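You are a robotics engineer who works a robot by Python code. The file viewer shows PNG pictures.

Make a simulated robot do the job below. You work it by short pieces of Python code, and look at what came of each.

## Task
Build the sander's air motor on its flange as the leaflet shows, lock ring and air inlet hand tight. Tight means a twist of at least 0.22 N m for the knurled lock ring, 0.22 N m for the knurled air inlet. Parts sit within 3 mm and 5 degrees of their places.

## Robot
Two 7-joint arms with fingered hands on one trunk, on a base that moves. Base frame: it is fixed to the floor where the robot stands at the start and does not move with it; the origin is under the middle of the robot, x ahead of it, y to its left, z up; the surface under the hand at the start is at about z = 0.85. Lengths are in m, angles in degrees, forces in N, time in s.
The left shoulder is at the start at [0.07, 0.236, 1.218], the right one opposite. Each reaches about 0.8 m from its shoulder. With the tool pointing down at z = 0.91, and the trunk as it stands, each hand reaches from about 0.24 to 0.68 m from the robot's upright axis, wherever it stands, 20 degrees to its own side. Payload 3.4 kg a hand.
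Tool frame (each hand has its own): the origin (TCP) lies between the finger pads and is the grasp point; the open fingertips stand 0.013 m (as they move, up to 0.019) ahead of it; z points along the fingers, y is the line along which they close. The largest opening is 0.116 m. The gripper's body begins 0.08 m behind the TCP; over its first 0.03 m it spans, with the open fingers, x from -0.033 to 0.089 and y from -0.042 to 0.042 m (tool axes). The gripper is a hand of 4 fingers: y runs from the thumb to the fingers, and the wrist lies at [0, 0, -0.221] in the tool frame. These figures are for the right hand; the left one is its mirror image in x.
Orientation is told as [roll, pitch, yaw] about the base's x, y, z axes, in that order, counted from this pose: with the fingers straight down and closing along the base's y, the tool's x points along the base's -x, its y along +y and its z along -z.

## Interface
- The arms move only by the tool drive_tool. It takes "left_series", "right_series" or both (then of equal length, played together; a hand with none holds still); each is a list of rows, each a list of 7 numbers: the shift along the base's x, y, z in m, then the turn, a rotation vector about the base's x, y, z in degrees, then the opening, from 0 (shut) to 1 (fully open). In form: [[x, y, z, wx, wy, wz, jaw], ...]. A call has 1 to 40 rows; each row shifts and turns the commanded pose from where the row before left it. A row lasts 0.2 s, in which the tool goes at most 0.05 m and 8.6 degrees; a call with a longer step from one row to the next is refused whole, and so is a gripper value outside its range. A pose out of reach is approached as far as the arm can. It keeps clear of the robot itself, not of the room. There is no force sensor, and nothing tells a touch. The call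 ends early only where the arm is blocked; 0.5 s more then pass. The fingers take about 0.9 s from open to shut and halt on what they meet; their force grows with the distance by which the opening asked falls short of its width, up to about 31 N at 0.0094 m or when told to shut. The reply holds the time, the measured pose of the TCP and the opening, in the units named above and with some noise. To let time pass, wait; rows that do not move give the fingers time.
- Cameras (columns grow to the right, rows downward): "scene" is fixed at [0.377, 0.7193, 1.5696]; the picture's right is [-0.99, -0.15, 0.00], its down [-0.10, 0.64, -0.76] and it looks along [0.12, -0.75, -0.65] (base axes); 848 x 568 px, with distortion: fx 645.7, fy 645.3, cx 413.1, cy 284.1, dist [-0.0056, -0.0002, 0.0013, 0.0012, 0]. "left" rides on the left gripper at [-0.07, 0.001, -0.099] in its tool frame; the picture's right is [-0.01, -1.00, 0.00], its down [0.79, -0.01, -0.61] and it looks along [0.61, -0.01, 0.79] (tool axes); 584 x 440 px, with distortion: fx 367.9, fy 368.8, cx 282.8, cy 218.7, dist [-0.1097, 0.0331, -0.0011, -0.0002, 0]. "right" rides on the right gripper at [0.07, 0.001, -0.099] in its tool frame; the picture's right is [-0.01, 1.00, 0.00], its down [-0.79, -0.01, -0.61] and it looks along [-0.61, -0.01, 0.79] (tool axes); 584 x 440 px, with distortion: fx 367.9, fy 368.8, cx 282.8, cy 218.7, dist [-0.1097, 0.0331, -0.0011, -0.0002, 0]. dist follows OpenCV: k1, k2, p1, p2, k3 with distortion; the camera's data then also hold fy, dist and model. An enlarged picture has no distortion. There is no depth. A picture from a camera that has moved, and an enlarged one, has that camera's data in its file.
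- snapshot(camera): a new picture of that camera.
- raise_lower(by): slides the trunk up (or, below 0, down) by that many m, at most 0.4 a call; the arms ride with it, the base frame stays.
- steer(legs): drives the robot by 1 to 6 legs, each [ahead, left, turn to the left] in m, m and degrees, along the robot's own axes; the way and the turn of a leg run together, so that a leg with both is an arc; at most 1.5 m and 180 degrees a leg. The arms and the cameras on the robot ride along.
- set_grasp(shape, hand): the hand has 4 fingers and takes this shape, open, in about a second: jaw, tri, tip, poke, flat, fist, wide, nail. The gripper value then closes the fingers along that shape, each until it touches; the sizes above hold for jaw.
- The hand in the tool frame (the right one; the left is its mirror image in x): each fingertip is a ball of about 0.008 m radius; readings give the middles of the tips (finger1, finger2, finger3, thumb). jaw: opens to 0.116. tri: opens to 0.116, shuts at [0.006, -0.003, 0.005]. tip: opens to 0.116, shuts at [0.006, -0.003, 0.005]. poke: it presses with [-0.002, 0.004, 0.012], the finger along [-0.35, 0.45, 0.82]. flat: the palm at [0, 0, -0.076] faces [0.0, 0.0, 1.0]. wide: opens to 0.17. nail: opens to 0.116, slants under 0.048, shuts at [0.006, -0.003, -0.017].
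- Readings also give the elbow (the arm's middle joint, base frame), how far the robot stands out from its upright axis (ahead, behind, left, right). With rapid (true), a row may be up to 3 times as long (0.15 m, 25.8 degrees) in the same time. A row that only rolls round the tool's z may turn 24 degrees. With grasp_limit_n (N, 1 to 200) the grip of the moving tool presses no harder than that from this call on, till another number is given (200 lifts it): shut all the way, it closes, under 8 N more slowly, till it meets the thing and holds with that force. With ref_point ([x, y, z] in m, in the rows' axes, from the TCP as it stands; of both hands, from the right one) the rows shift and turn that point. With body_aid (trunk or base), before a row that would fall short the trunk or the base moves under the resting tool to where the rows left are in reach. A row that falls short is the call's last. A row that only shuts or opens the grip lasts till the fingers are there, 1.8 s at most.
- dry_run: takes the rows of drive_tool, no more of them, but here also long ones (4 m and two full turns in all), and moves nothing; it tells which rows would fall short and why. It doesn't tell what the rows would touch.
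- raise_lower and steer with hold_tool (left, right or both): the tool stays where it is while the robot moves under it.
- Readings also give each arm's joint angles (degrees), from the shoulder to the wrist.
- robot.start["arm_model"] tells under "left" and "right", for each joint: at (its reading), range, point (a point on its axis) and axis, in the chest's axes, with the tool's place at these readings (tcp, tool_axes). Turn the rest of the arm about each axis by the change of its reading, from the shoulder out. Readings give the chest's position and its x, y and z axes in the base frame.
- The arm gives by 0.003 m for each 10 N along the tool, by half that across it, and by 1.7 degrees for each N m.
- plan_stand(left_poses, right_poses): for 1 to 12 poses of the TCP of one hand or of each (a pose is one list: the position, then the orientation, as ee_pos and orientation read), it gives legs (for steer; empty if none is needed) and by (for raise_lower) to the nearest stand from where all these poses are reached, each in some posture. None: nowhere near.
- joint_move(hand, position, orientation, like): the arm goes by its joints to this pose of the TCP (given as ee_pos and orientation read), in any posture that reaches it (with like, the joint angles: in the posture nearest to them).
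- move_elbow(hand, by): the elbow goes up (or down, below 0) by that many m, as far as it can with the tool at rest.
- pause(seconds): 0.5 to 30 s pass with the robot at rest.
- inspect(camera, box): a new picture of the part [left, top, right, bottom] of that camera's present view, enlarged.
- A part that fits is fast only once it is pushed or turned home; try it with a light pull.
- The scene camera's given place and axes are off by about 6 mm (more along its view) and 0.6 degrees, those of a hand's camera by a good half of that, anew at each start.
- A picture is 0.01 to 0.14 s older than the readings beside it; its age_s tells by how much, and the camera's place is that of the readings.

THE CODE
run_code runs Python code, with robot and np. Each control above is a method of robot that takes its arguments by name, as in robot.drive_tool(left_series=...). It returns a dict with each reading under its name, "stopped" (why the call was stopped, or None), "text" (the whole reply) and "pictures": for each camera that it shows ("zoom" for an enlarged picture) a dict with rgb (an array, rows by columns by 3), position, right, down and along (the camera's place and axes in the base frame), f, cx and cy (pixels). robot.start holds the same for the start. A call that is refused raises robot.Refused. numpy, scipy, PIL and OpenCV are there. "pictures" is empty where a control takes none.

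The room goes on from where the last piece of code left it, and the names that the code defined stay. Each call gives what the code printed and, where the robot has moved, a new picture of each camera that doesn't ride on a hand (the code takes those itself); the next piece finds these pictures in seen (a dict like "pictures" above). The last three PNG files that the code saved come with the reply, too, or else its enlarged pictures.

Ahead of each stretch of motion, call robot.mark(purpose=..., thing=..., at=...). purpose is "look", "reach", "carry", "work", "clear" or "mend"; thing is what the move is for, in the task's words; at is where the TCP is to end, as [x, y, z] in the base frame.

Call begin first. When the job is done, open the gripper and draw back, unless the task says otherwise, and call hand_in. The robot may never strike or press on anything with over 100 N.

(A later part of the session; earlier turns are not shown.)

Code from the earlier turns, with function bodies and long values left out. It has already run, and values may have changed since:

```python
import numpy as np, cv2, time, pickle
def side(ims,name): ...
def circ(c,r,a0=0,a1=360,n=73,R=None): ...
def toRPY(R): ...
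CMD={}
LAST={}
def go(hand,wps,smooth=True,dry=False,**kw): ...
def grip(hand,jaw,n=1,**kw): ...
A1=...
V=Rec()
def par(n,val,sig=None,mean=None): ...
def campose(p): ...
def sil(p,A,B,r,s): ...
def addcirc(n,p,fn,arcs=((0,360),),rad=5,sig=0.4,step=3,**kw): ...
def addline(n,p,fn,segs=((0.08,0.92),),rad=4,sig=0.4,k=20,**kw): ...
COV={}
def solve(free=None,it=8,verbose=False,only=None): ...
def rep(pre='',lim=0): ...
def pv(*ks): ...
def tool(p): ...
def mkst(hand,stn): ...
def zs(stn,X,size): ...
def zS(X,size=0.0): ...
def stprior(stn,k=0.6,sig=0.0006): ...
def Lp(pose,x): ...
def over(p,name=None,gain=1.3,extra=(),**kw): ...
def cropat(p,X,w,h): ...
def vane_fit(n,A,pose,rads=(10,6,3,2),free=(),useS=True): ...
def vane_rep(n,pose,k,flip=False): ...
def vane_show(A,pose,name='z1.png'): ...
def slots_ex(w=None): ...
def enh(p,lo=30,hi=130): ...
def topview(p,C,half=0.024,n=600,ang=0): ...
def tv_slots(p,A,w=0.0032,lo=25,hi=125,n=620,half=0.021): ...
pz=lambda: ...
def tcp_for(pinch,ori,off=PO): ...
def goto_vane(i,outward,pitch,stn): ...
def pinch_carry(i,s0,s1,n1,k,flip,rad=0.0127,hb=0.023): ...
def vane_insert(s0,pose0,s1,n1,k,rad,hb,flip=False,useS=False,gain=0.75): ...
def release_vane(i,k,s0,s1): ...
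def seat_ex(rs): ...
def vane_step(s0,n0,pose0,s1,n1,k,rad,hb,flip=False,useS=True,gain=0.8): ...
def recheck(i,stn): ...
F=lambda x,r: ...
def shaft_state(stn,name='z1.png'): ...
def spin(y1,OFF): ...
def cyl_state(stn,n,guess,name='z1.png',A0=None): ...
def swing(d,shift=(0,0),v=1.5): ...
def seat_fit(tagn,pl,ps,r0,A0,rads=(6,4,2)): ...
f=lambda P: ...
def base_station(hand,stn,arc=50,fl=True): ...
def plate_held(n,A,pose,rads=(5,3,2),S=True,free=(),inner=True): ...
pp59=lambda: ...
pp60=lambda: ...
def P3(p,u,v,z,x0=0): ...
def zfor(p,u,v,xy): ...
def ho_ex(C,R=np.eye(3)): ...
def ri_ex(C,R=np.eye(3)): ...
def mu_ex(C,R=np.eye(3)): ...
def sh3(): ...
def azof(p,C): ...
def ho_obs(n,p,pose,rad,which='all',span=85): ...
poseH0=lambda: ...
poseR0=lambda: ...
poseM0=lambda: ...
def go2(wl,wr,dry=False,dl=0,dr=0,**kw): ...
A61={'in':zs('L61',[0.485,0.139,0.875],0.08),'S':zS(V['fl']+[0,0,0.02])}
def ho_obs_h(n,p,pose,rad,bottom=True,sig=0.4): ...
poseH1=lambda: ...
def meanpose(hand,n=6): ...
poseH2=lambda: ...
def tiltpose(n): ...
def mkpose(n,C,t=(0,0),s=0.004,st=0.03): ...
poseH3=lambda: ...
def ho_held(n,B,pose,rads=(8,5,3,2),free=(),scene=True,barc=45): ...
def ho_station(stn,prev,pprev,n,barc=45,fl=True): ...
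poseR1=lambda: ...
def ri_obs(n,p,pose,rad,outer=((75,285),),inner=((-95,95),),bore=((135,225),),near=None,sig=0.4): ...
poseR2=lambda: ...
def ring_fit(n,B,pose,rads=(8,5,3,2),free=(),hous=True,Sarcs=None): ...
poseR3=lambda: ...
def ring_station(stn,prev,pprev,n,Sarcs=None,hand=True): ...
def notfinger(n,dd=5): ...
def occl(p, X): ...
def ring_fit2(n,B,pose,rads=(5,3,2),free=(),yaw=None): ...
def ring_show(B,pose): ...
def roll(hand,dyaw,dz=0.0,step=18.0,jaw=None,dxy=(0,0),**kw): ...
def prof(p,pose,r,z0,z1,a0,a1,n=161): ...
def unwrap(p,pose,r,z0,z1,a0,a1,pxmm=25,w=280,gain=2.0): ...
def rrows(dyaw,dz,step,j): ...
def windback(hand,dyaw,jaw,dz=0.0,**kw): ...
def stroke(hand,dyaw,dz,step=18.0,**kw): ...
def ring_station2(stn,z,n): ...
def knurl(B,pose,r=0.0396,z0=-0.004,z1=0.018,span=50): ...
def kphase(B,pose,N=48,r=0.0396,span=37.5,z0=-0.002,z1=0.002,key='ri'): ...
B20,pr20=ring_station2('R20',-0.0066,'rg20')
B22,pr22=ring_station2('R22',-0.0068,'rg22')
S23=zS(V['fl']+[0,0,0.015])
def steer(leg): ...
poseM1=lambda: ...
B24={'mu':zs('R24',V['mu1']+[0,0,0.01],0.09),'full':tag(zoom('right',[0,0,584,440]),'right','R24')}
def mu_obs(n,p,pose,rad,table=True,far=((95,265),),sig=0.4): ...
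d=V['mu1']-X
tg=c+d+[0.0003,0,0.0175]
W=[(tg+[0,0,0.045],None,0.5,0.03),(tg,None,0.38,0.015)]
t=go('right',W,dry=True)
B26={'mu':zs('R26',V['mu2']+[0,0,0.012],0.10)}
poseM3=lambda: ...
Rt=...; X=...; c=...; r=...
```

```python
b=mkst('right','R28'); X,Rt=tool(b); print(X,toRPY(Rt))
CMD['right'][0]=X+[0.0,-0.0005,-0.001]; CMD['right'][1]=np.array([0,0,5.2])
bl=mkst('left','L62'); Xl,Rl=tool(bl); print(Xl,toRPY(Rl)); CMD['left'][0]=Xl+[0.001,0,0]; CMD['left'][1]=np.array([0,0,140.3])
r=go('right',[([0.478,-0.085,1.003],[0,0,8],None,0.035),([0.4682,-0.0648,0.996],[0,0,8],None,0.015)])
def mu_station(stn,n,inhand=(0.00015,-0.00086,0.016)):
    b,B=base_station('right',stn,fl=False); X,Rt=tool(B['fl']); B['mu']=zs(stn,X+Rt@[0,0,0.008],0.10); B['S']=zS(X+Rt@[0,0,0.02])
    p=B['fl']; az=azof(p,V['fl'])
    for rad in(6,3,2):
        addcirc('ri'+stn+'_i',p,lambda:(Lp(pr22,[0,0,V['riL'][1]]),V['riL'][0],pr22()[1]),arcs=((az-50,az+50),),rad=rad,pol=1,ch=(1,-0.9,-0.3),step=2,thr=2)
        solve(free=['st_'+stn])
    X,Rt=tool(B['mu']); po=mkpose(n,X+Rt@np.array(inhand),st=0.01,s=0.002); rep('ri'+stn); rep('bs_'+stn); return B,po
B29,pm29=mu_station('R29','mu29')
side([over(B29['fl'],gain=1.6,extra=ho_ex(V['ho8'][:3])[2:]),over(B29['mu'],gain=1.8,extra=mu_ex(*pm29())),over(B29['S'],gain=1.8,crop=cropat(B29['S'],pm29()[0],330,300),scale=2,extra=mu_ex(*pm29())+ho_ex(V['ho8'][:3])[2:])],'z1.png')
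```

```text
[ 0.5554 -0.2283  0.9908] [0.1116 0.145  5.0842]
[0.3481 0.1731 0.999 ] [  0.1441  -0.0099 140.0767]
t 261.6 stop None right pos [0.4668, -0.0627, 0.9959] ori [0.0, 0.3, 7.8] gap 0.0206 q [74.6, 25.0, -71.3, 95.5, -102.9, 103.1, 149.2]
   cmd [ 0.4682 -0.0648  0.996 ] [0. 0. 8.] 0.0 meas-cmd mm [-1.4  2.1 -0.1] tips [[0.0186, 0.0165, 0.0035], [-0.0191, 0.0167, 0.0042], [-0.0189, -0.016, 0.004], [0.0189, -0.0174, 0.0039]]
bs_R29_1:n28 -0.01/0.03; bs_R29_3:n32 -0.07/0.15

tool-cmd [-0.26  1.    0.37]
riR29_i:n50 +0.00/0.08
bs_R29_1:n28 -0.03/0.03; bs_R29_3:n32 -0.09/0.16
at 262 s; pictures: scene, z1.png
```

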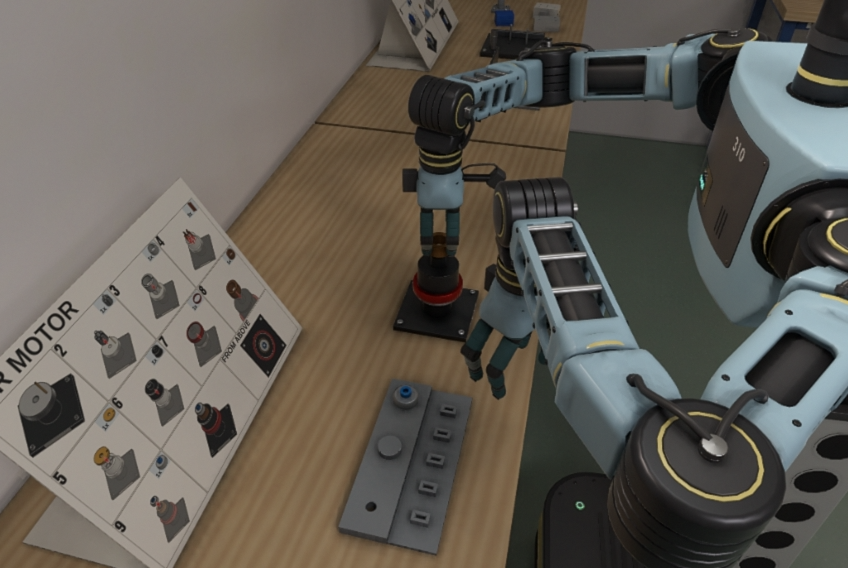

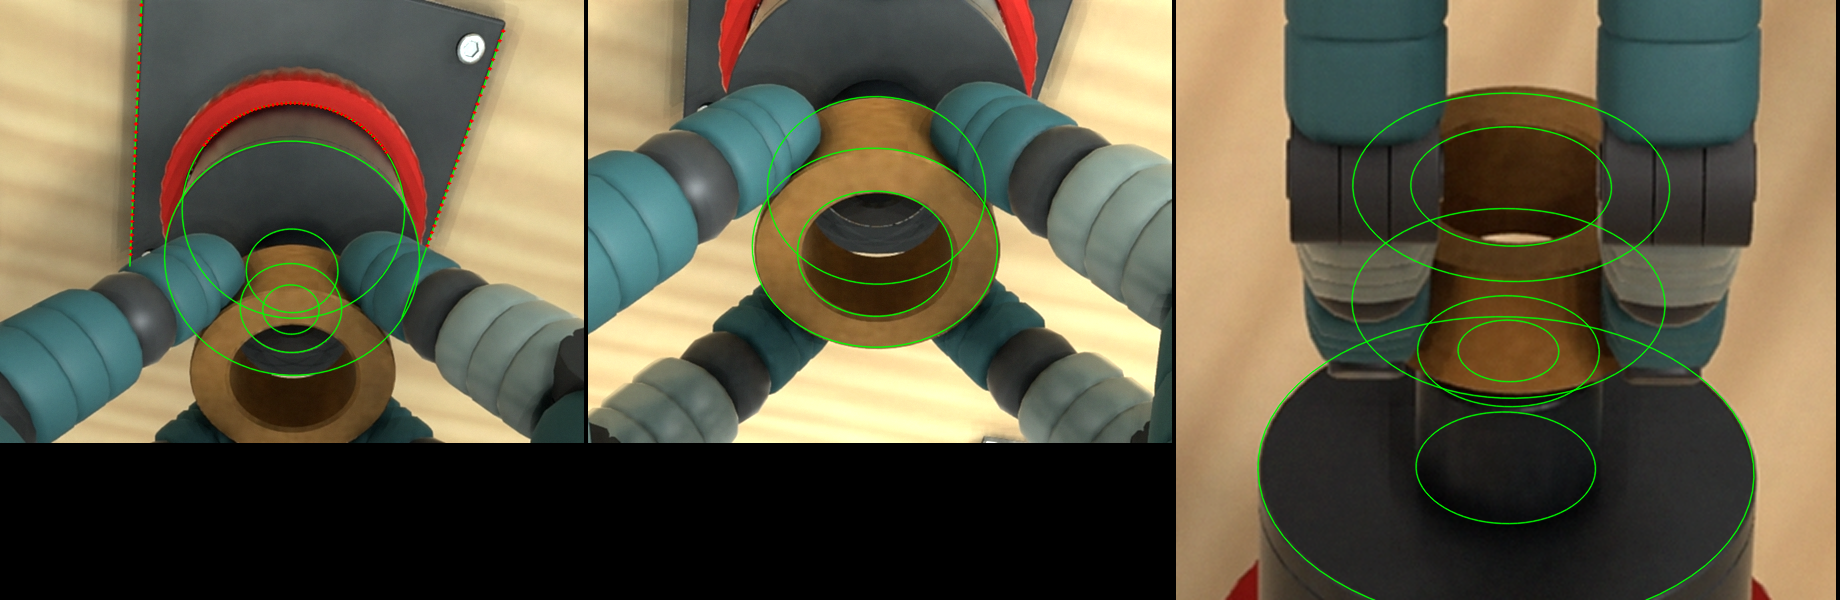

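```python
ph9=mkpose('ho9',V['ho8'][:3],st=0.002,s=0.0005); par('nkR',[0.012],[0.0005]); par('nkH',[0.062],[0.0005])
az=azof(S23,V['fl'])
for rad in(3,2):
    addcirc('ho9_St',S23,lambda:(Lp(ph9,[0,0,V['hoH'][1]]),V['hoD'][1],ph9()[1]),arcs=((az+95,az+155),(az+205,az+265)),rad=rad,pol=1,step=2)
    addcirc('ho9_Sn',S23,lambda:(Lp(ph9,[0,0,V['nkH'][0]]),V['nkR'][0],ph9()[1]),arcs=((az+135,az+225),),rad=rad,pol=1,step=4)
    for s_ in(-1,1):
        addline(f'ho9_Ss{s_}',S23,lambda s_=s_:sil(S23,Lp(ph9,[0,0,0.026]),Lp(ph9,[0,0,0.037]),V['hoD'][1],s_),rad=rad)
        addline(f'ho9_Sk{s_}',S23,lambda s_=s_:sil(S23,Lp(ph9,[0,0,0.048]),Lp(ph9,[0,0,0.059]),V['nkR'][0],s_),rad=rad,thr=0.5,sig=0.8)
    for nm,B_ in(('R22',B22),('R20',B20)):
        p=B_['ri']; a_=azof(p,V['fl'])
        addcirc('ho9_'+nm,p,lambda:(Lp(ph9,[0,0,V['hoH'][1]]),V['hoD'][1],ph9()[1]),arcs=((a_+120,a_+150),(a_+210,a_+240)),rad=rad+1,pol=1,step=2)
    solve(free=['ho9','nkR','nkH'])
rep('ho9'); print((V['ho9'][:3]-V['fl'])*1e3,np.degrees(V['ho9'][3:]),V['nkR'],V['nkH'])
def mu_fit(n,B,pose,rads=(6,4,3,2)):
    for rad in rads:
        p=B['mu']; mu_obs(n+'_H',p,pose,rad,far=((75,105),(155,205),(255,285))); az=azof(p,pose()[0])
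        addcirc(n+'_H_b',p,lambda:(Lp(pose,[0,0,0]),V['muD'][0],pose()[1]),arcs=((az-25,az+25),),rad=rad,pol=1,ch=(-1,0,0.6),step=2,thr=1)
        p=B['S']; az=azof(p,pose()[0])
        addcirc(n+'_Sb',p,lambda:(Lp(pose,[0,0,0]),V['muD'][0],pose()[1]),arcs=((az-24,az+24),),rad=rad,pol=1,ch=(-1,0,0.6),step=2,thr=1)
        addcirc(n+'_Si',p,lambda:(Lp(pose,[0,0,V['muI'][1]]),V['muI'][0],pose()[1]),arcs=((az-35,az+35),),rad=rad,pol=1,ch=(1,0.3,-0.3),step=3,thr=1,sig=1)
        solve(free=[n])
    rep(n+'_'); X,Rt=tool(B['mu']); C,R=pose()
    print('muffler bottom - neck top',np.round((C-Lp(ph9,[0,0,0.062]))*1e3,2),'tilt',np.round(np.degrees(V[n][3:5]),2),'sd',np.round(COV[n]*1e3,2),'in tool',np.round(Rt.T@(C-X)*1e3,2),'tool-cmd',np.round((X-CMD['right'][0])*1e3,2))
mu_fit('mu29',B29,pm29)
side([over(S23,gain=2.5,crop=cropat(S23,V['fl']+[0,0,0.04],300,260),scale=2),over(B29['mu'],gain=1.8),over(B29['S'],gain=1.8,crop=cropat(B29['S'],pm29()[0],330,300),scale=2)],'z1.png')
```

```text
ho9_St:n60 -0.42/0.43; ho9_Sn:n22 +0.02/0.07; ho9_Ss-1:n20 +0.04/0.10; ho9_Sk-1:n20 -1.00/1.00; ho9_Ss1:n20 +0.66/0.66; ho9_Sk1:n20 -1.05/1.05; ho9_R22:n29 +0.07/0.27; ho9_R20:n30 +0.22/0.22
[-0.3337  0.0553 -0.0003] [-0.0667 -0.0648] [0.0119] [0.0618]
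mu29_H_t:n36 -0.71/0.71; mu29_H_i:n35 +0.01/0.24; mu29_H_b:n25 -0.21/0.22; mu29_Sb:n24 +0.14/0.30; mu29_Si:n9 -1.81/1.81
muffler bottom - neck top [-0.18  0.61  9.43] tilt [-0.08  0.54] sd [0.05 0.1  0.06 5.04 2.62] in tool [ 0.55 -0.43 14.91] tool-cmd [-0.    0.98  0.34]
at 262 s; pictures: z1.png
```

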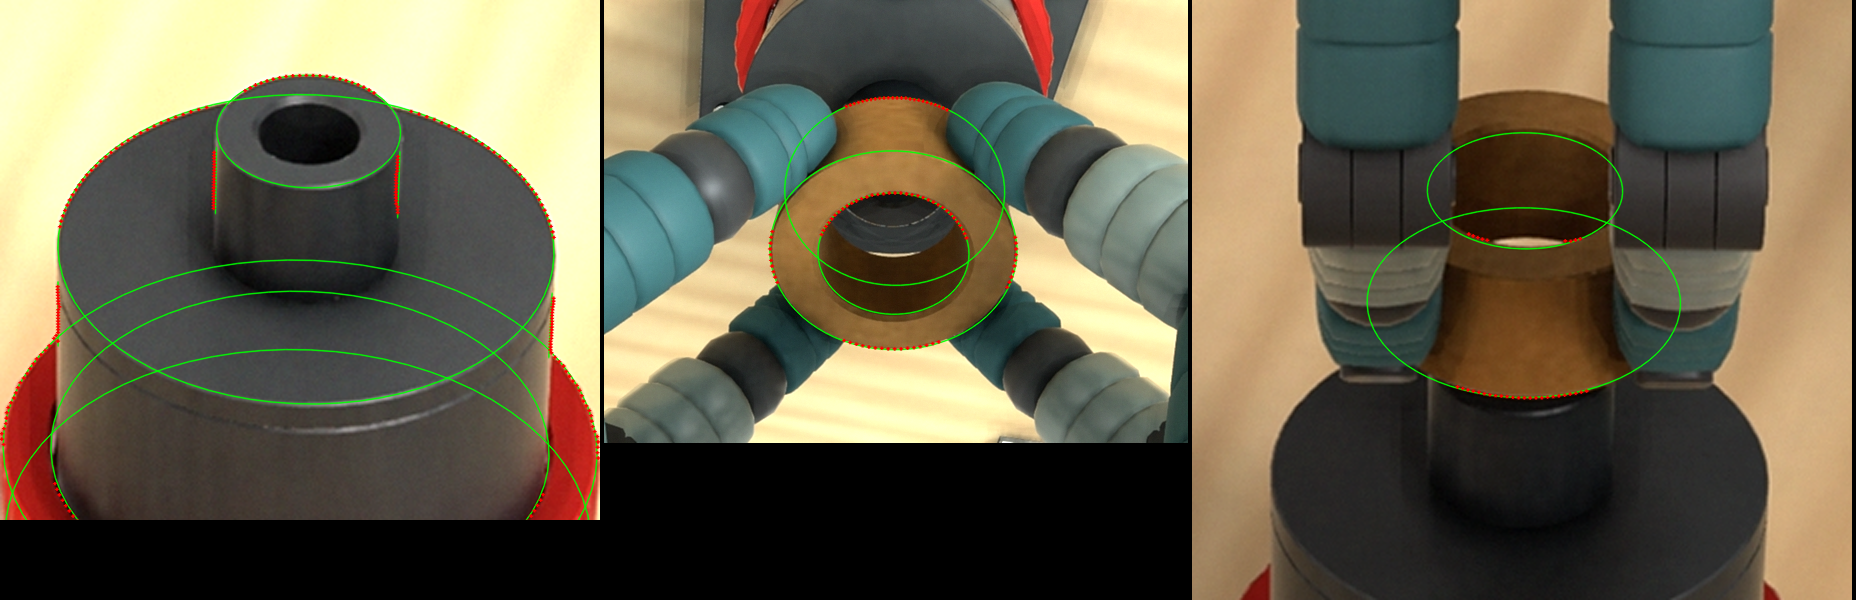

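```python
c=CMD['right'][0].copy(); d=np.array([0.00015,-0.0006,0])
r=go('right',[(c+d+[0,0,-0.006],None,None,0.004),(c+d+[0,0,-0.0145],None,None,0.003)])
B30,pm30=mu_station('R30','mu30',(0.0005,-0.0005,0.015)); mu_fit('mu30',B30,pm30)
h=(V['mu30'][2]-V['ho9'][2]-0.062)*1e3
if h<-3.8:
    c=CMD['right'][0].copy(); dz=V['mu30'][2]-V['ho9'][2]-V['hoH'][1]
    d=np.r_[(V['ho9'][:2]-V['mu30'][:2])*0.6,0]
    r=go('right',[(c+d+[0,0,-dz-0.0002],None,None,0.004)])
    B31,pm31=mu_station('R31','mu31',(0.0005,-0.0005,0.015)); mu_fit('mu31',B31,pm31)
    side([over(B31['mu'],gain=1.8),over(B31['S'],gain=1.8,crop=cropat(B31['S'],pm31()[0],330,300),scale=2)],'z1.png')
else: side([over(B30['mu'],gain=1.8),over(B30['S'],gain=1.8,crop=cropat(B30['S'],pm30()[0],330,300),scale=2)],'z1.png')
```

```text
t 263.6 stop None right pos [0.4673, -0.0648, 0.9824] ori [0.0, 0.3, 7.8] gap 0.0197 q [73.3, 25.5, -72.2, 95.6, -104.1, 101.7, 148.8]
   cmd [ 0.4683 -0.0654  0.9815] [0. 0. 8.] 0.0 meas-cmd mm [-1.   0.6  0.9] tips [[0.0186, 0.0165, 0.0035], [-0.0182, 0.0144, 0.0041], [-0.0189, -0.016, 0.004], [0.0189, -0.0174, 0.0039]]
bs_R30_1:n24 -0.02/0.10; bs_R30_3:n30 -0.02/0.09

tool-cmd [-0.21 -0.22  0.82]
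riR30_i:n50 -0.03/0.15
bs_R30_1:n24 +0.02/0.12; bs_R30_3:n30 -0.09/0.13
mu30_H_t:n36 -0.74/0.74; mu30_H_i:n35 +0.01/0.23; mu30_H_b:n25 -0.18/0.18; mu30_Sb:n24 -0.04/0.45; mu30_Si:n21 -1.44/1.44
muffler bottom - neck top [ 0.51 -1.05 -4.75] tilt [0.59 0.31] sd [0.05 0.09 0.06 4.97 2.73] in tool [ 0.4  -0.4  15.07] tool-cmd [ 0.44 -0.16  0.81]
t 265.5 stop None right pos [0.4662, -0.0651, 0.9681] ori [0.0, 0.3, 7.8] gap 0.0197 q [72.1, 25.5, -73.2, 95.3, -105.3, 100.2, 148.6]
   cmd [ 0.4681 -0.0648  0.967 ] [0. 0. 8.] 0.0 meas-cmd mm [-1.9 -0.3  1.1] tips [[0.0186, 0.0165, 0.0035], [-0.0182, 0.0144, 0.0041], [-0.0189, -0.016, 0.004], [0.0189, -0.0174, 0.0039]]
bs_R31_1:n23 +0.01/0.17; bs_R31_3:n30 -0.03/0.07

tool-cmd [0.01 0.22 1.06]
riR31_i:n50 -0.01/0.23
bs_R31_1:n23 -0.06/0.13; bs_R31_3:n30 -0.02/0.07
mu31_H_t:n36 -1.24/1.31; mu31_H_i:n30 +0.31/0.51; mu31_H_b:n25 -0.48/0.48; mu31_Sb:n24 -0.12/0.27; mu31_Si:n23 -1.27/1.27
muffler bottom - neck top [ -0.23  -0.34 -18.66] tilt [ 0.08 -0.19] sd [0.05 0.1  0.06 5.28 2.83] in tool [ 0.46 -0.54 14.66] tool-cmd [-0.02  0.15  1.01]
at 265 s; pictures: scene, z1.png
```

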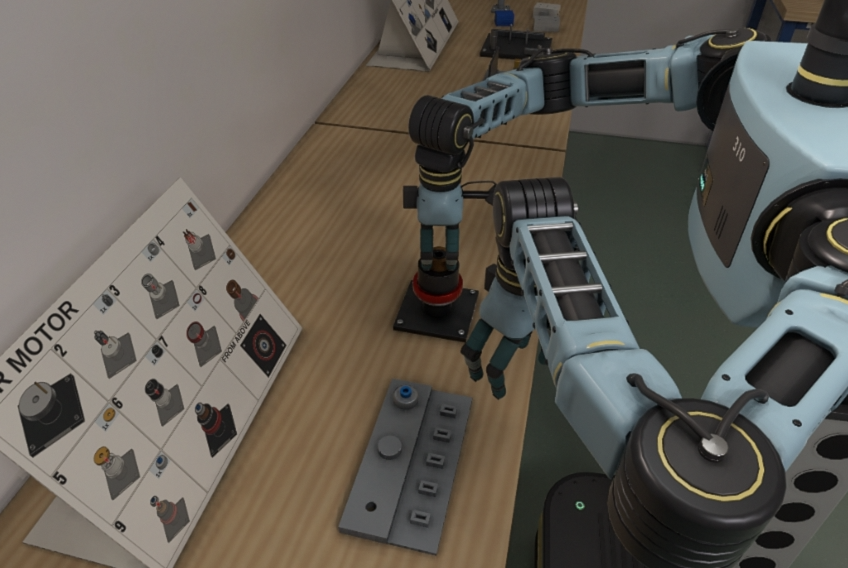

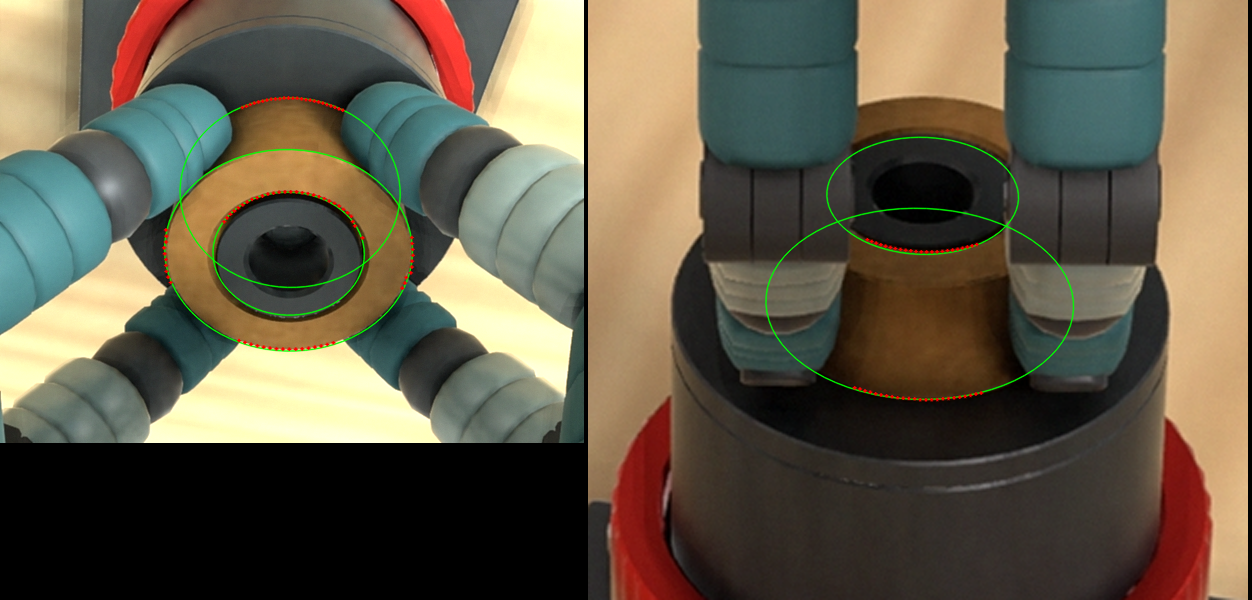

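```python
robot.mark(purpose='clear',thing='muffler',at=[0.468,-0.065,1.01])
r=go('right',[(None,None,0.18,0.01),(None,None,0.42,0.01)],smooth=False)
B32,pm32=mu_station('R32','mu32',(0.0005,-0.0005,0.0148)); mu_fit('mu32',B32,pm32)
Si=zS(np.array([0.4855,0.1384,0.875]))
par('in0',[0.4855,0.1384,0.8635],[0.003,0.003,0.002]); par('inD',[0.0168,0.008,0.0042],[0.003,0.002,0.002]); par('inH',[0.012,0.020],[0.004,0.004])
poseI0=lambda:(V['in0'],np.eye(3))
def in_ex(C,R=np.eye(3)):
    D=V['inD'];H=V['inH']; return [circ(C+R@[0,0,h],r_,R=R) for h,r_ in((0,D[0]),(H[0],D[0]),(H[0],D[1]),(H[1],D[1]),(H[1],D[2]))]
side([over(B32['mu'],gain=1.8),over(B32['S'],gain=1.8,crop=cropat(B32['S'],pm32()[0],330,300),scale=1.5)],'z1.png')
side([over(A61['in'],gain=1.5,extra=in_ex(V['in0'])),over(A1['inlet'],gain=1.5,extra=in_ex(V['in0'])),over(Si,gain=1.6,crop=cropat(Si,V['in0']+[0,0,0.01],220,200),scale=3,extra=in_ex(V['in0']))],'z2.png')
```

```text
t 266.8 stop None right pos [0.4678, -0.0652, 0.9662] ori [0.0, 0.3, 7.8] gap 0.0499 q [72.0, 25.5, -73.2, 95.4, -105.4, 100.1, 148.5]
   cmd [ 0.4681 -0.0648  0.967 ] [0. 0. 8.] 0.42 meas-cmd mm [-0.3 -0.4 -0.8] tips [[0.0189, 0.0327, 0.0051], [-0.0184, 0.0327, 0.0043], [-0.0192, -0.0334, 0.0041], [0.0192, -0.0334, 0.0046]]
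bs_R32_1:n20 +0.01/0.07; bs_R32_3:n25 -0.01/0.06

tool-cmd [-0.28 -0.15  0.22]
riR32_i:n50 +0.00/0.25
bs_R32_1:n20 -0.00/0.07; bs_R32_3:n25 -0.05/0.08
mu32_H_t:n36 -0.99/0.99; mu32_H_i:n29 +0.30/0.49; mu32_H_b:n25 -0.25/0.25; mu32_Sb:n23 -0.16/0.20; mu32_Si:n23 -0.86/0.86
muffler bottom - neck top [ -0.2   -0.34 -18.59] tilt [ 0.23 -0.21] sd [0.05 0.09 0.06 5.27 2.93] in tool [ 0.62 -0.22 13.76] tool-cmd [ 0.22 -0.16  0.19]
at 267 s; pictures: scene, z1.png, z2.png
```

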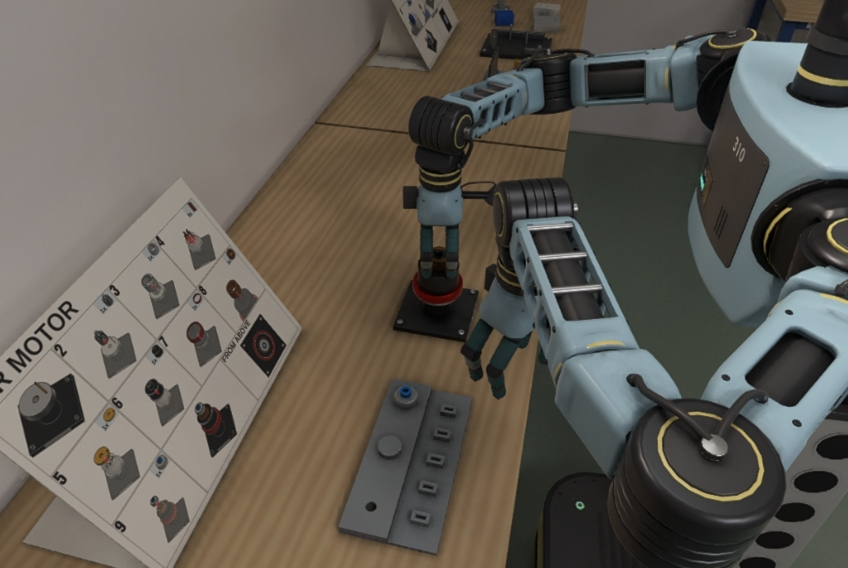

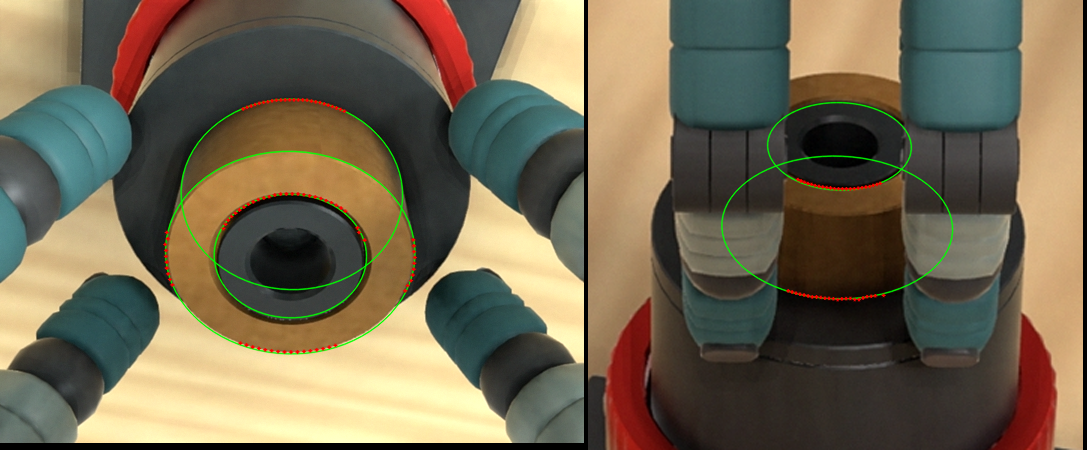

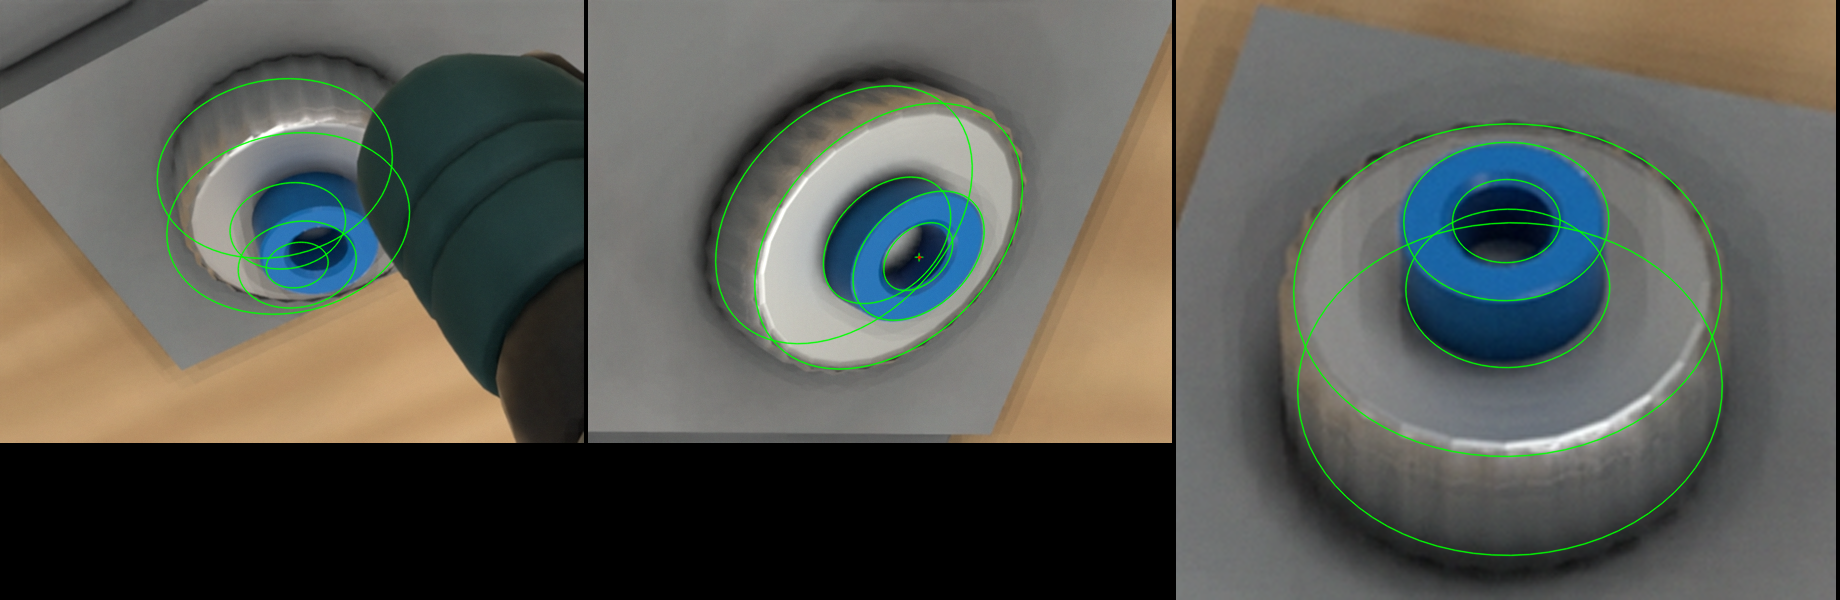

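```python
par('in0',[0.4855,0.1384,0.862],[0.003,0.003,0.0007]); par('inD',[0.0178,0.008,0.0040],[0.002,0.001,0.001]); par('inH',[0.0135,0.0215],[0.003,0.003])
BL=(-1,0,1)
def in_obs(n,p,pose,rad,bottom=((-60,60),),far=((95,265),),base=((-70,70),),sig=0.4):
    C,R=pose(); o,_=campose(p); v=R.T@(o-C); az=np.degrees(np.arctan2(v[1],v[0])); A=lambda a:tuple((az+x,az+y) for x,y in a)
    F=lambda hi,di:(lambda:(Lp(pose,[0,0,0 if hi is None else V['inH'][hi]]),V['inD'][di],pose()[1]))
    if far: addcirc(n+'_t',p,F(1,1),arcs=A(far),rad=rad,pol=-1,ch=BL,step=5,thr=2,sig=sig)
    if base: addcirc(n+'_f',p,F(0,1),arcs=A(base),rad=rad,pol=-1,ch=BL,step=5,thr=2,sig=sig)
    addcirc(n+'_tn',p,F(1,1),arcs=A(((-60,60),)),rad=min(rad,4),pol=-1,ch=(0,1,1),step=5,thr=1.5,sig=sig*1.5)
    addcirc(n+'_i',p,F(1,2),arcs=A(((-70,70),)),rad=min(rad,4),pol=1,ch=BL,step=8,thr=1.5,sig=sig*2)
    if bottom: addcirc(n+'_b',p,F(None,0),arcs=A(bottom),rad=rad,pol=bottom_pol[0],step=2,thr=0.8,sig=sig*3)
bottom_pol=[-1]
for rad in(6,4,3,2):
    in_obs('inA1',A1['inlet'],poseI0,rad); in_obs('inS',Si,poseI0,min(rad,4)); solve(free=['in0','inD','inH'],only=['inA1','inS'])
rep('inA1');rep('inS'); pv('in0','inD','inH')
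side([over(A1['inlet'],gain=1.5),over(Si,gain=1.6,crop=cropat(Si,V['in0']+[0,0,0.01],220,200),scale=2.2)],'z2.png')
cR=CMD['right'][0].copy(); I0=V['in0']
WR=[(cR+[0,0,0.045],None,0.5,0.022),([0.46,-0.30,1.03],None,0.8,0.04)]
WL=[([I0[0]-0.01,I0[1]+0.002,0.935],[0,0,176],0.45,0.03),([I0[0],I0[1],0.897],[0,0,178],0.42,0.018)]
go2(WL,WR,dry=True)
```

```text
inA1_t:n34 +0.24/0.24; inA1_f:n28 -0.01/0.20; inA1_tn:n24 -0.04/0.06; inA1_i:n17 -0.21/0.50; inA1_b:n55 +0.28/0.72
inS_t:n34 -0.22/0.22; inS_f:n28 +0.03/0.22; inS_tn:n24 +0.26/0.27; inS_i:n17 +0.27/0.30; inS_b:n38 -0.54/0.54
in0 [485.62 139.01 862.83] +- [0.02 0.05 0.39]
inD [16.93  8.    4.21] +- [0.21 0.02 0.05]
inH [14.24 21.27] +- [0.4 0.4]
10 rows: every row is in reach
left fingertips at the last pose, as now bent (base frame): [[0.463, 0.097, 0.893], [0.501, 0.097, 0.892], [0.504, 0.177, 0.892], [0.467, 0.178, 0.893]]
right fingertips at the last pose, as now bent (base frame): [[0.435, -0.269, 1.025], [0.473, -0.264, 1.026], [0.482, -0.329, 1.026], [0.444, -0.335, 1.025]]
at 267 s; pictures: scene, z2.png
```

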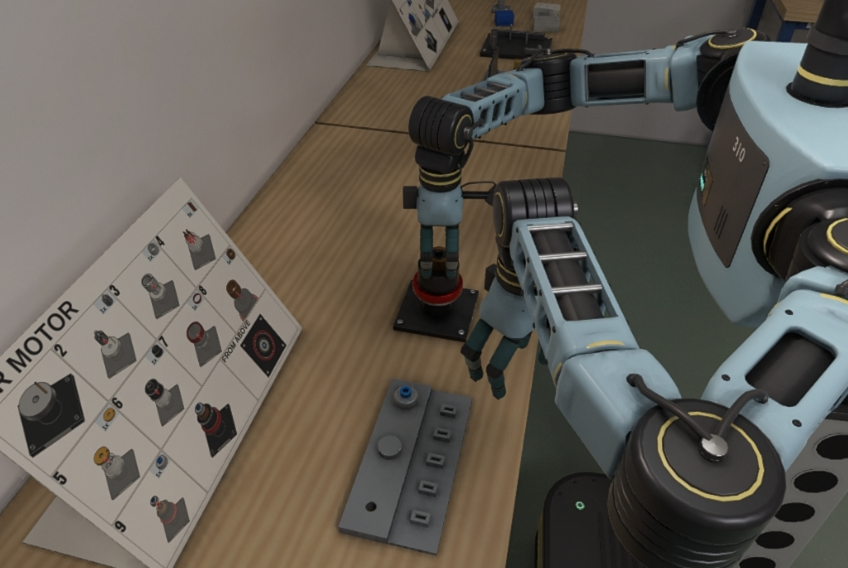

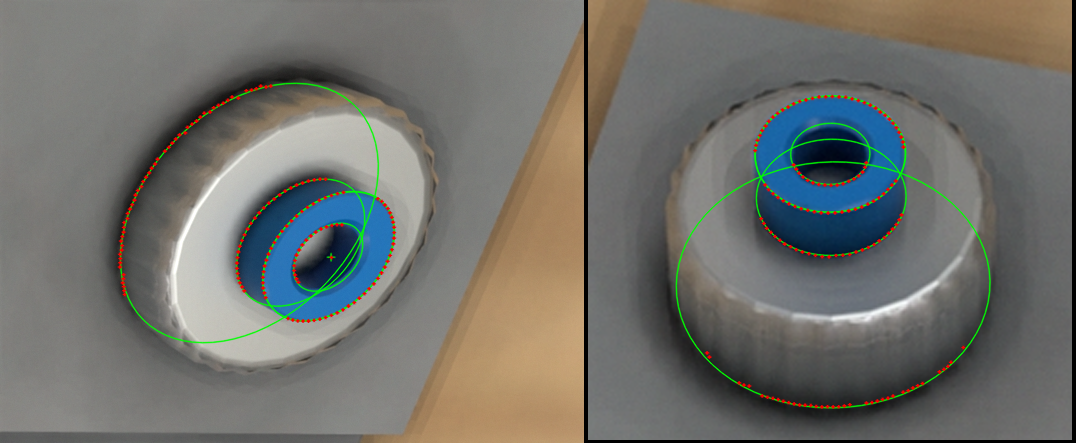

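```python
robot.mark(purpose='reach',thing='air inlet',at=[0.4856,0.139,0.877])
r=go2(WL,WR)
b=mkst('left','L63'); stprior('L63',0.0,0.002)
A63={'in':zs('L63',I0+[0,0,0.012],0.085),'S':zS(I0+[0,0,0.02])}
bottom_pol[0]=-1
for rad in(14,8,4,2):
    in_obs('inL63',A63['in'],poseI0,rad,bottom=None); solve(free=['st_L63'])
rep('inL63'); X,Rt=tool(A63['in']); print('tool',X,toRPY(Rt),'inlet-tool',(I0-X)*1e3,'tool-cmd',(X-CMD['left'][0])*1e3); pv('st_L63')
tips=np.array(LAST['left_fingertips'])
side([over(A63['in'],gain=1.5,scale=1.2,extra=[circ(I0+[0,0,h],0.0177) for h in(-0.001,0.0125)]),over(A63['S'],gain=1.6,extra=[circ(X+Rt@t,0.008) for t in tips])],'z1.png')
```

```text
t 270.0 stop None left pos [0.4836, 0.1365, 0.8989] ori [-0.1, 0.1, 177.7] gap 0.0488 q [74.8, 36.7, -88.0, 94.2, -103.0, 83.8, 145.6]
   cmd [0.4856 0.139  0.897 ] [  0.   0. 178.] 0.42 meas-cmd mm [-2.  -2.5  1.9] tips [[-0.0189, 0.0333, 0.0049], [0.0195, 0.0317, 0.0041], [0.0193, -0.0319, 0.0046], [-0.0184, -0.0326, 0.0037]]
t 270.0 stop None right pos [0.4576, -0.2996, 1.0306] ori [0.0, 0.1, 7.8] gap 0.0929 q [73.4, 63.9, -64.3, 106.4, -94.1, 102.3, 122.9]
   cmd [ 0.46 -0.3   1.03] [0. 0. 8.] 0.8 meas-cmd mm [-2.4  0.4  0.6] tips [[0.0188, 0.0538, 0.0053], [-0.0191, 0.0541, 0.0051], [-0.0186, -0.0532, 0.004], [0.0185, -0.0543, 0.0051]]
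inL63_t:n34 -0.01/0.03; inL63_f:n28 +0.02/0.24; inL63_tn:n20 +0.07/0.17; inL63_i:n17 -0.72/0.72
tool [0.4848 0.1364 0.8973] [ -0.0954   0.0544 177.7775] inlet-tool [  0.7885   2.6411 -34.4324] tool-cmd [-0.7885 -2.6411  0.2611]
st_L63 [ 1.45 -1.19  0.6  -0.12 -0.11 -0.  ] +- [0.12 0.03 0.2  1.38 1.35 1.4 ]
at 270 s; pictures: scene, z1.png
```

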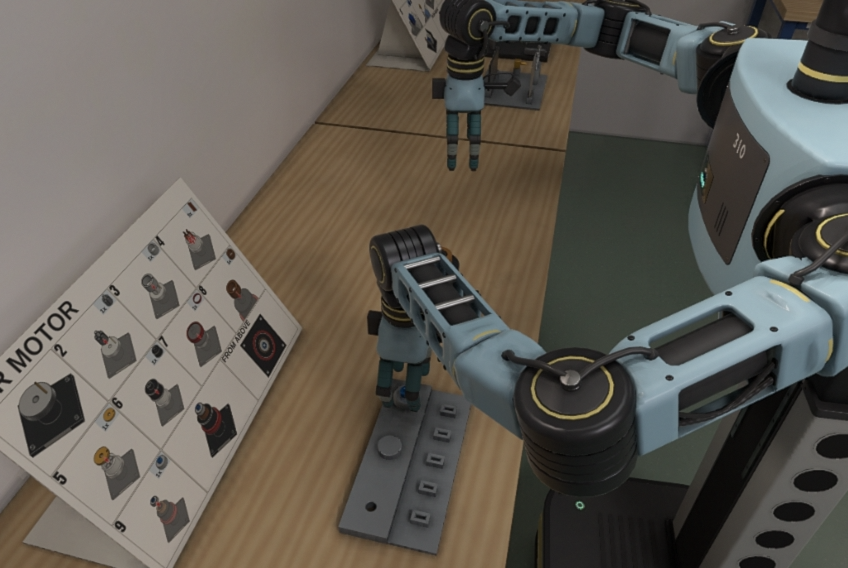

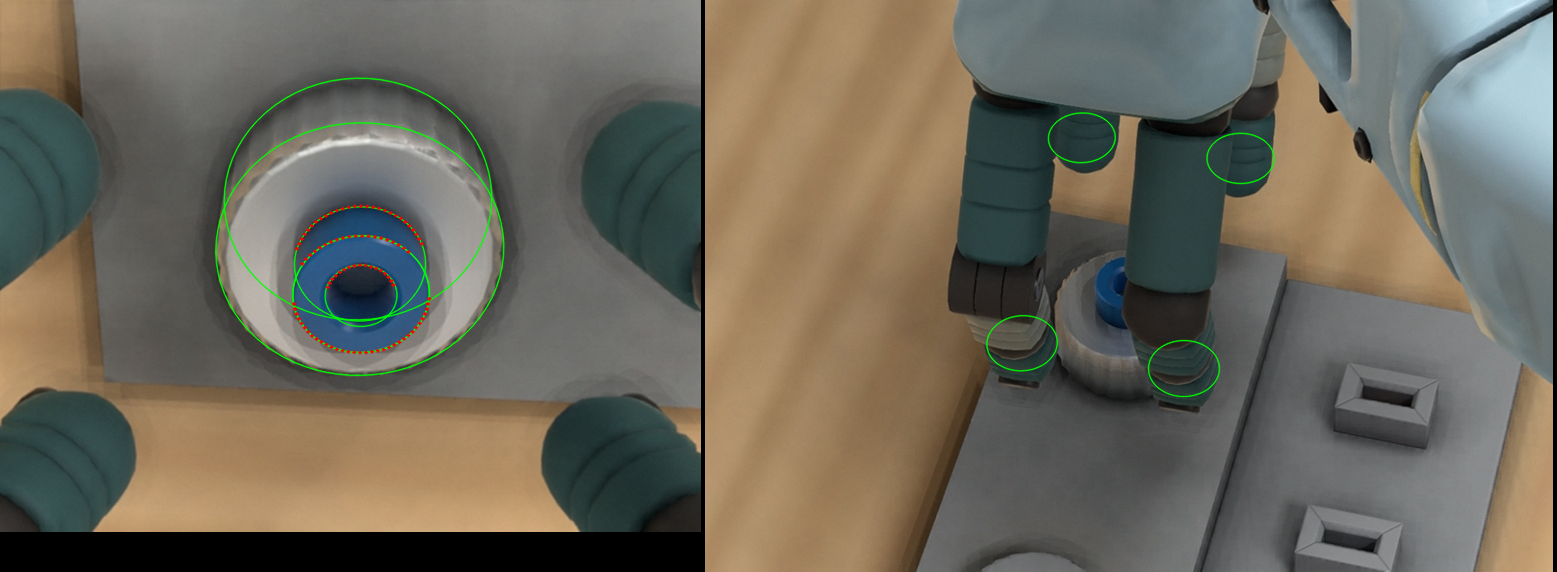

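```python
c=CMD['left'][0].copy(); d=np.array([0.0007,0.0024,0])
r=go('left',[(c+d+[0,0,-0.010],None,0.34,0.008),(c+d+[0,0,-0.0205],None,0.27,0.006)])
b=mkst('left','L64'); stprior('L64',0.0,0.002)
A64={'in':zs('L64',I0+[0,0,0.012],0.085),'S':zS(I0+[0,0,0.02])}
for rad in(14,8,4,2):
    in_obs('inL64',A64['in'],poseI0,rad,bottom=None); solve(free=['st_L64'])
rep('inL64'); X,Rt=tool(A64['in']); print('tool',X,toRPY(Rt),'inlet-tool',(I0-X)*1e3,'tool-cmd',(X-CMD['left'][0])*1e3)
tips=np.array(LAST['left_fingertips'])
side([over(A64['in'],gain=1.5,scale=1.2,extra=[circ(I0+[0,0,h],0.0177) for h in(-0.001,0.0125)]),over(A64['S'],gain=1.6,extra=[circ(X+Rt@t,0.008) for t in tips])],'z1.png')
```

```text
t 271.5 stop None left pos [0.4844, 0.1405, 0.8778] ori [-0.2, 0.1, 177.7] gap 0.0298 q [73.0, 36.5, -88.9, 92.8, -104.5, 81.7, 144.8]
   cmd [0.4863 0.1414 0.8765] [  0.   0. 178.] 0.27 meas-cmd mm [-1.9 -0.9  1.3] tips [[-0.019, 0.0224, 0.0033], [0.0187, 0.0224, 0.0033], [0.0188, -0.0215, 0.0037], [-0.0176, -0.0239, 0.0052]]
inL64_t:n34 -0.06/0.16; inL64_f:n26 +0.19/0.23; inL64_tn:n22 +0.02/0.14; inL64_i:n17 -0.72/0.72
tool [0.4853 0.139  0.8769] [ -0.243    0.1635 177.6972] inlet-tool [  0.3134   0.0008 -14.0785] tool-cmd [-1.0134 -2.4008  0.4072]
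at 272 s; pictures: scene, z1.png
```

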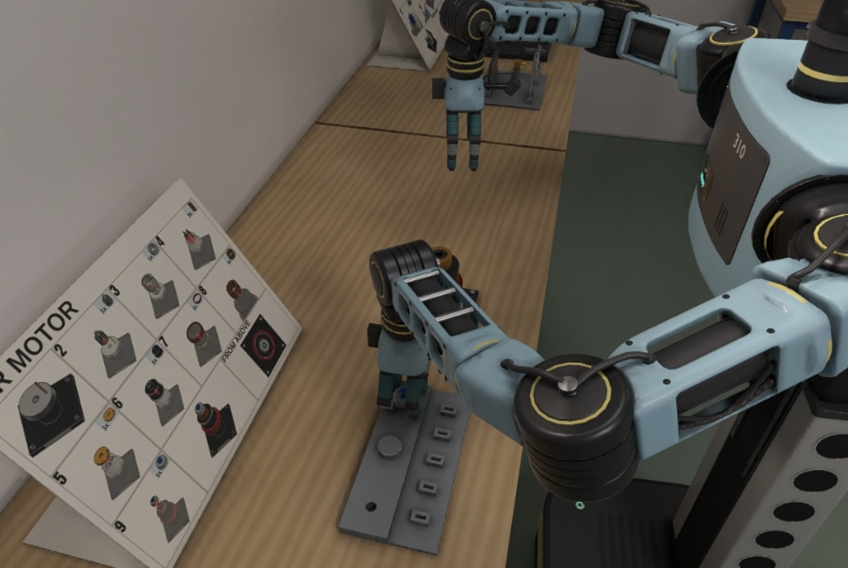

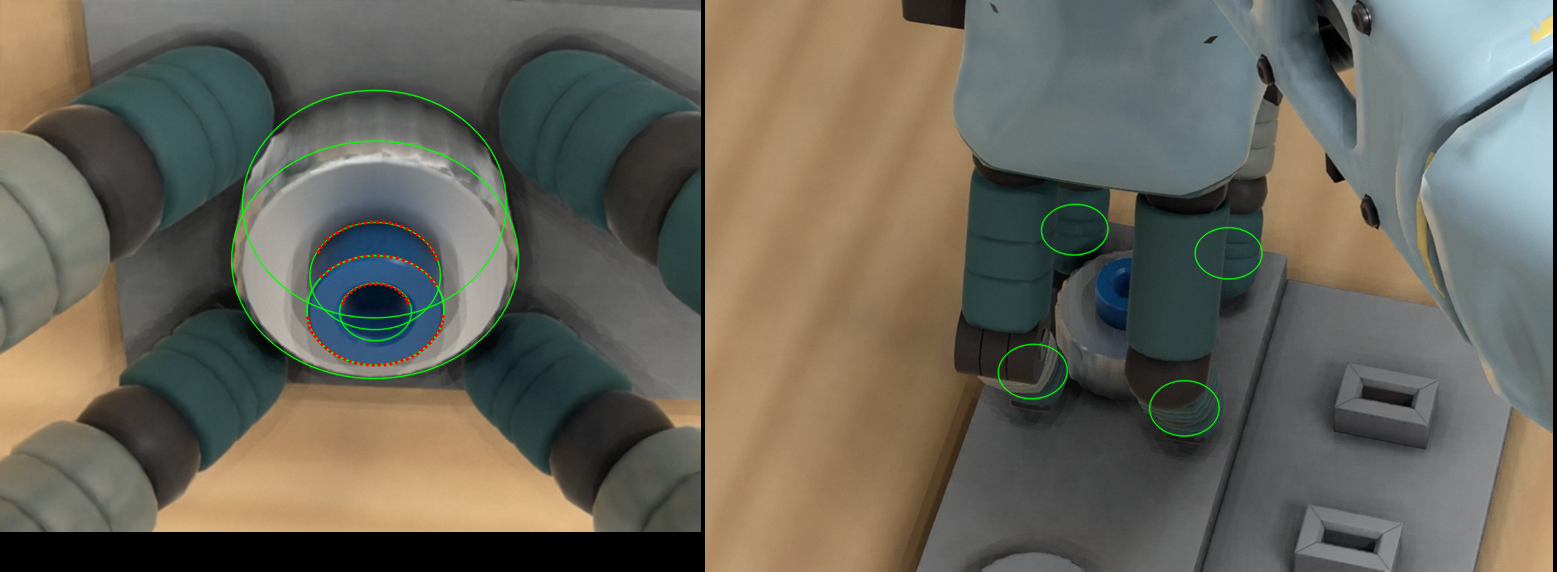

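```python
r=grip('left',0.0,grasp_limit_n=14)
b=mkst('left','L65'); stprior('L65',0.0,0.002); A65={'in':zs('L65',I0+[0,0,0.012],0.085)}
c=CMD['left'][0].copy(); offL=np.array([-0.0014,-0.003,0.0008])
W=[(c+[0,0,0.028],None,None,0.009),([0.478,0.06,0.995],None,None,0.035),(np.array([0.4680,-0.0650,1.008])-offL,[0,0,182],None,0.028)]
t=go('left',W,dry=True)
if 0.006<r['left_finger_gap']<0.02 and t.startswith('every'):
    robot.mark(purpose='carry',thing='air inlet',at=[0.468,-0.065,0.991])
    r=go('left',W)
    b,A66=base_station('left','L66',fl=False); X,Rt=tool(A66['fl']); A66['in']=zs('L66',X+Rt@[0,0,0.006],0.085); A66['S']=zS(X+Rt@[0,0,0.025])
    side([over(A65['in'],gain=1.5),over(A66['in'],gain=1.5),over(A66['fl'],gain=1.5)],'z1.png')
    side([over(A66['S'],gain=1.8,scale=1.5,crop=(200,80,650,500))],'z2.png')
```

```text
t 273.0 stop None left pos [0.4842, 0.1412, 0.8769] ori [-0.2, 0.1, 177.7] gap 0.0119 q [73.0, 36.5, -89.0, 92.8, -104.5, 81.6, 144.8]
   cmd [0.4863 0.1414 0.8765] [  0.   0. 178.] 0.0 meas-cmd mm [-2.1 -0.2  0.4] tips [[-0.0187, 0.0123, 0.0046], [0.019, 0.0123, 0.0037], [0.0184, -0.0116, 0.0039], [-0.0187, -0.0106, 0.0027]]
13 rows: every row is in reach
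t 276.2 stop None left pos [0.4678, -0.0641, 1.008] ori [-0.2, 0.0, -178.2] gap 0.0111 q [85.6, 1.5, -82.4, 74.0, -96.5, 95.9, 163.5]
   cmd [ 0.4694 -0.062   1.0072] [  0.   0. 182.] 0.0 meas-cmd mm [-1.6 -2.1  0.8] tips [[-0.0197, 0.0103, 0.0022], [0.019, 0.0123, 0.0037], [0.0184, -0.0116, 0.0039], [-0.0187, -0.0106, 0.0027]]
bs_L66_1:n31 -0.02/0.07; bs_L66_3:n33 -0.06/0.08

tool-cmd [-0.63 -2.08  1.08]
at 276 s; pictures: scene, z1.png, z2.png
```

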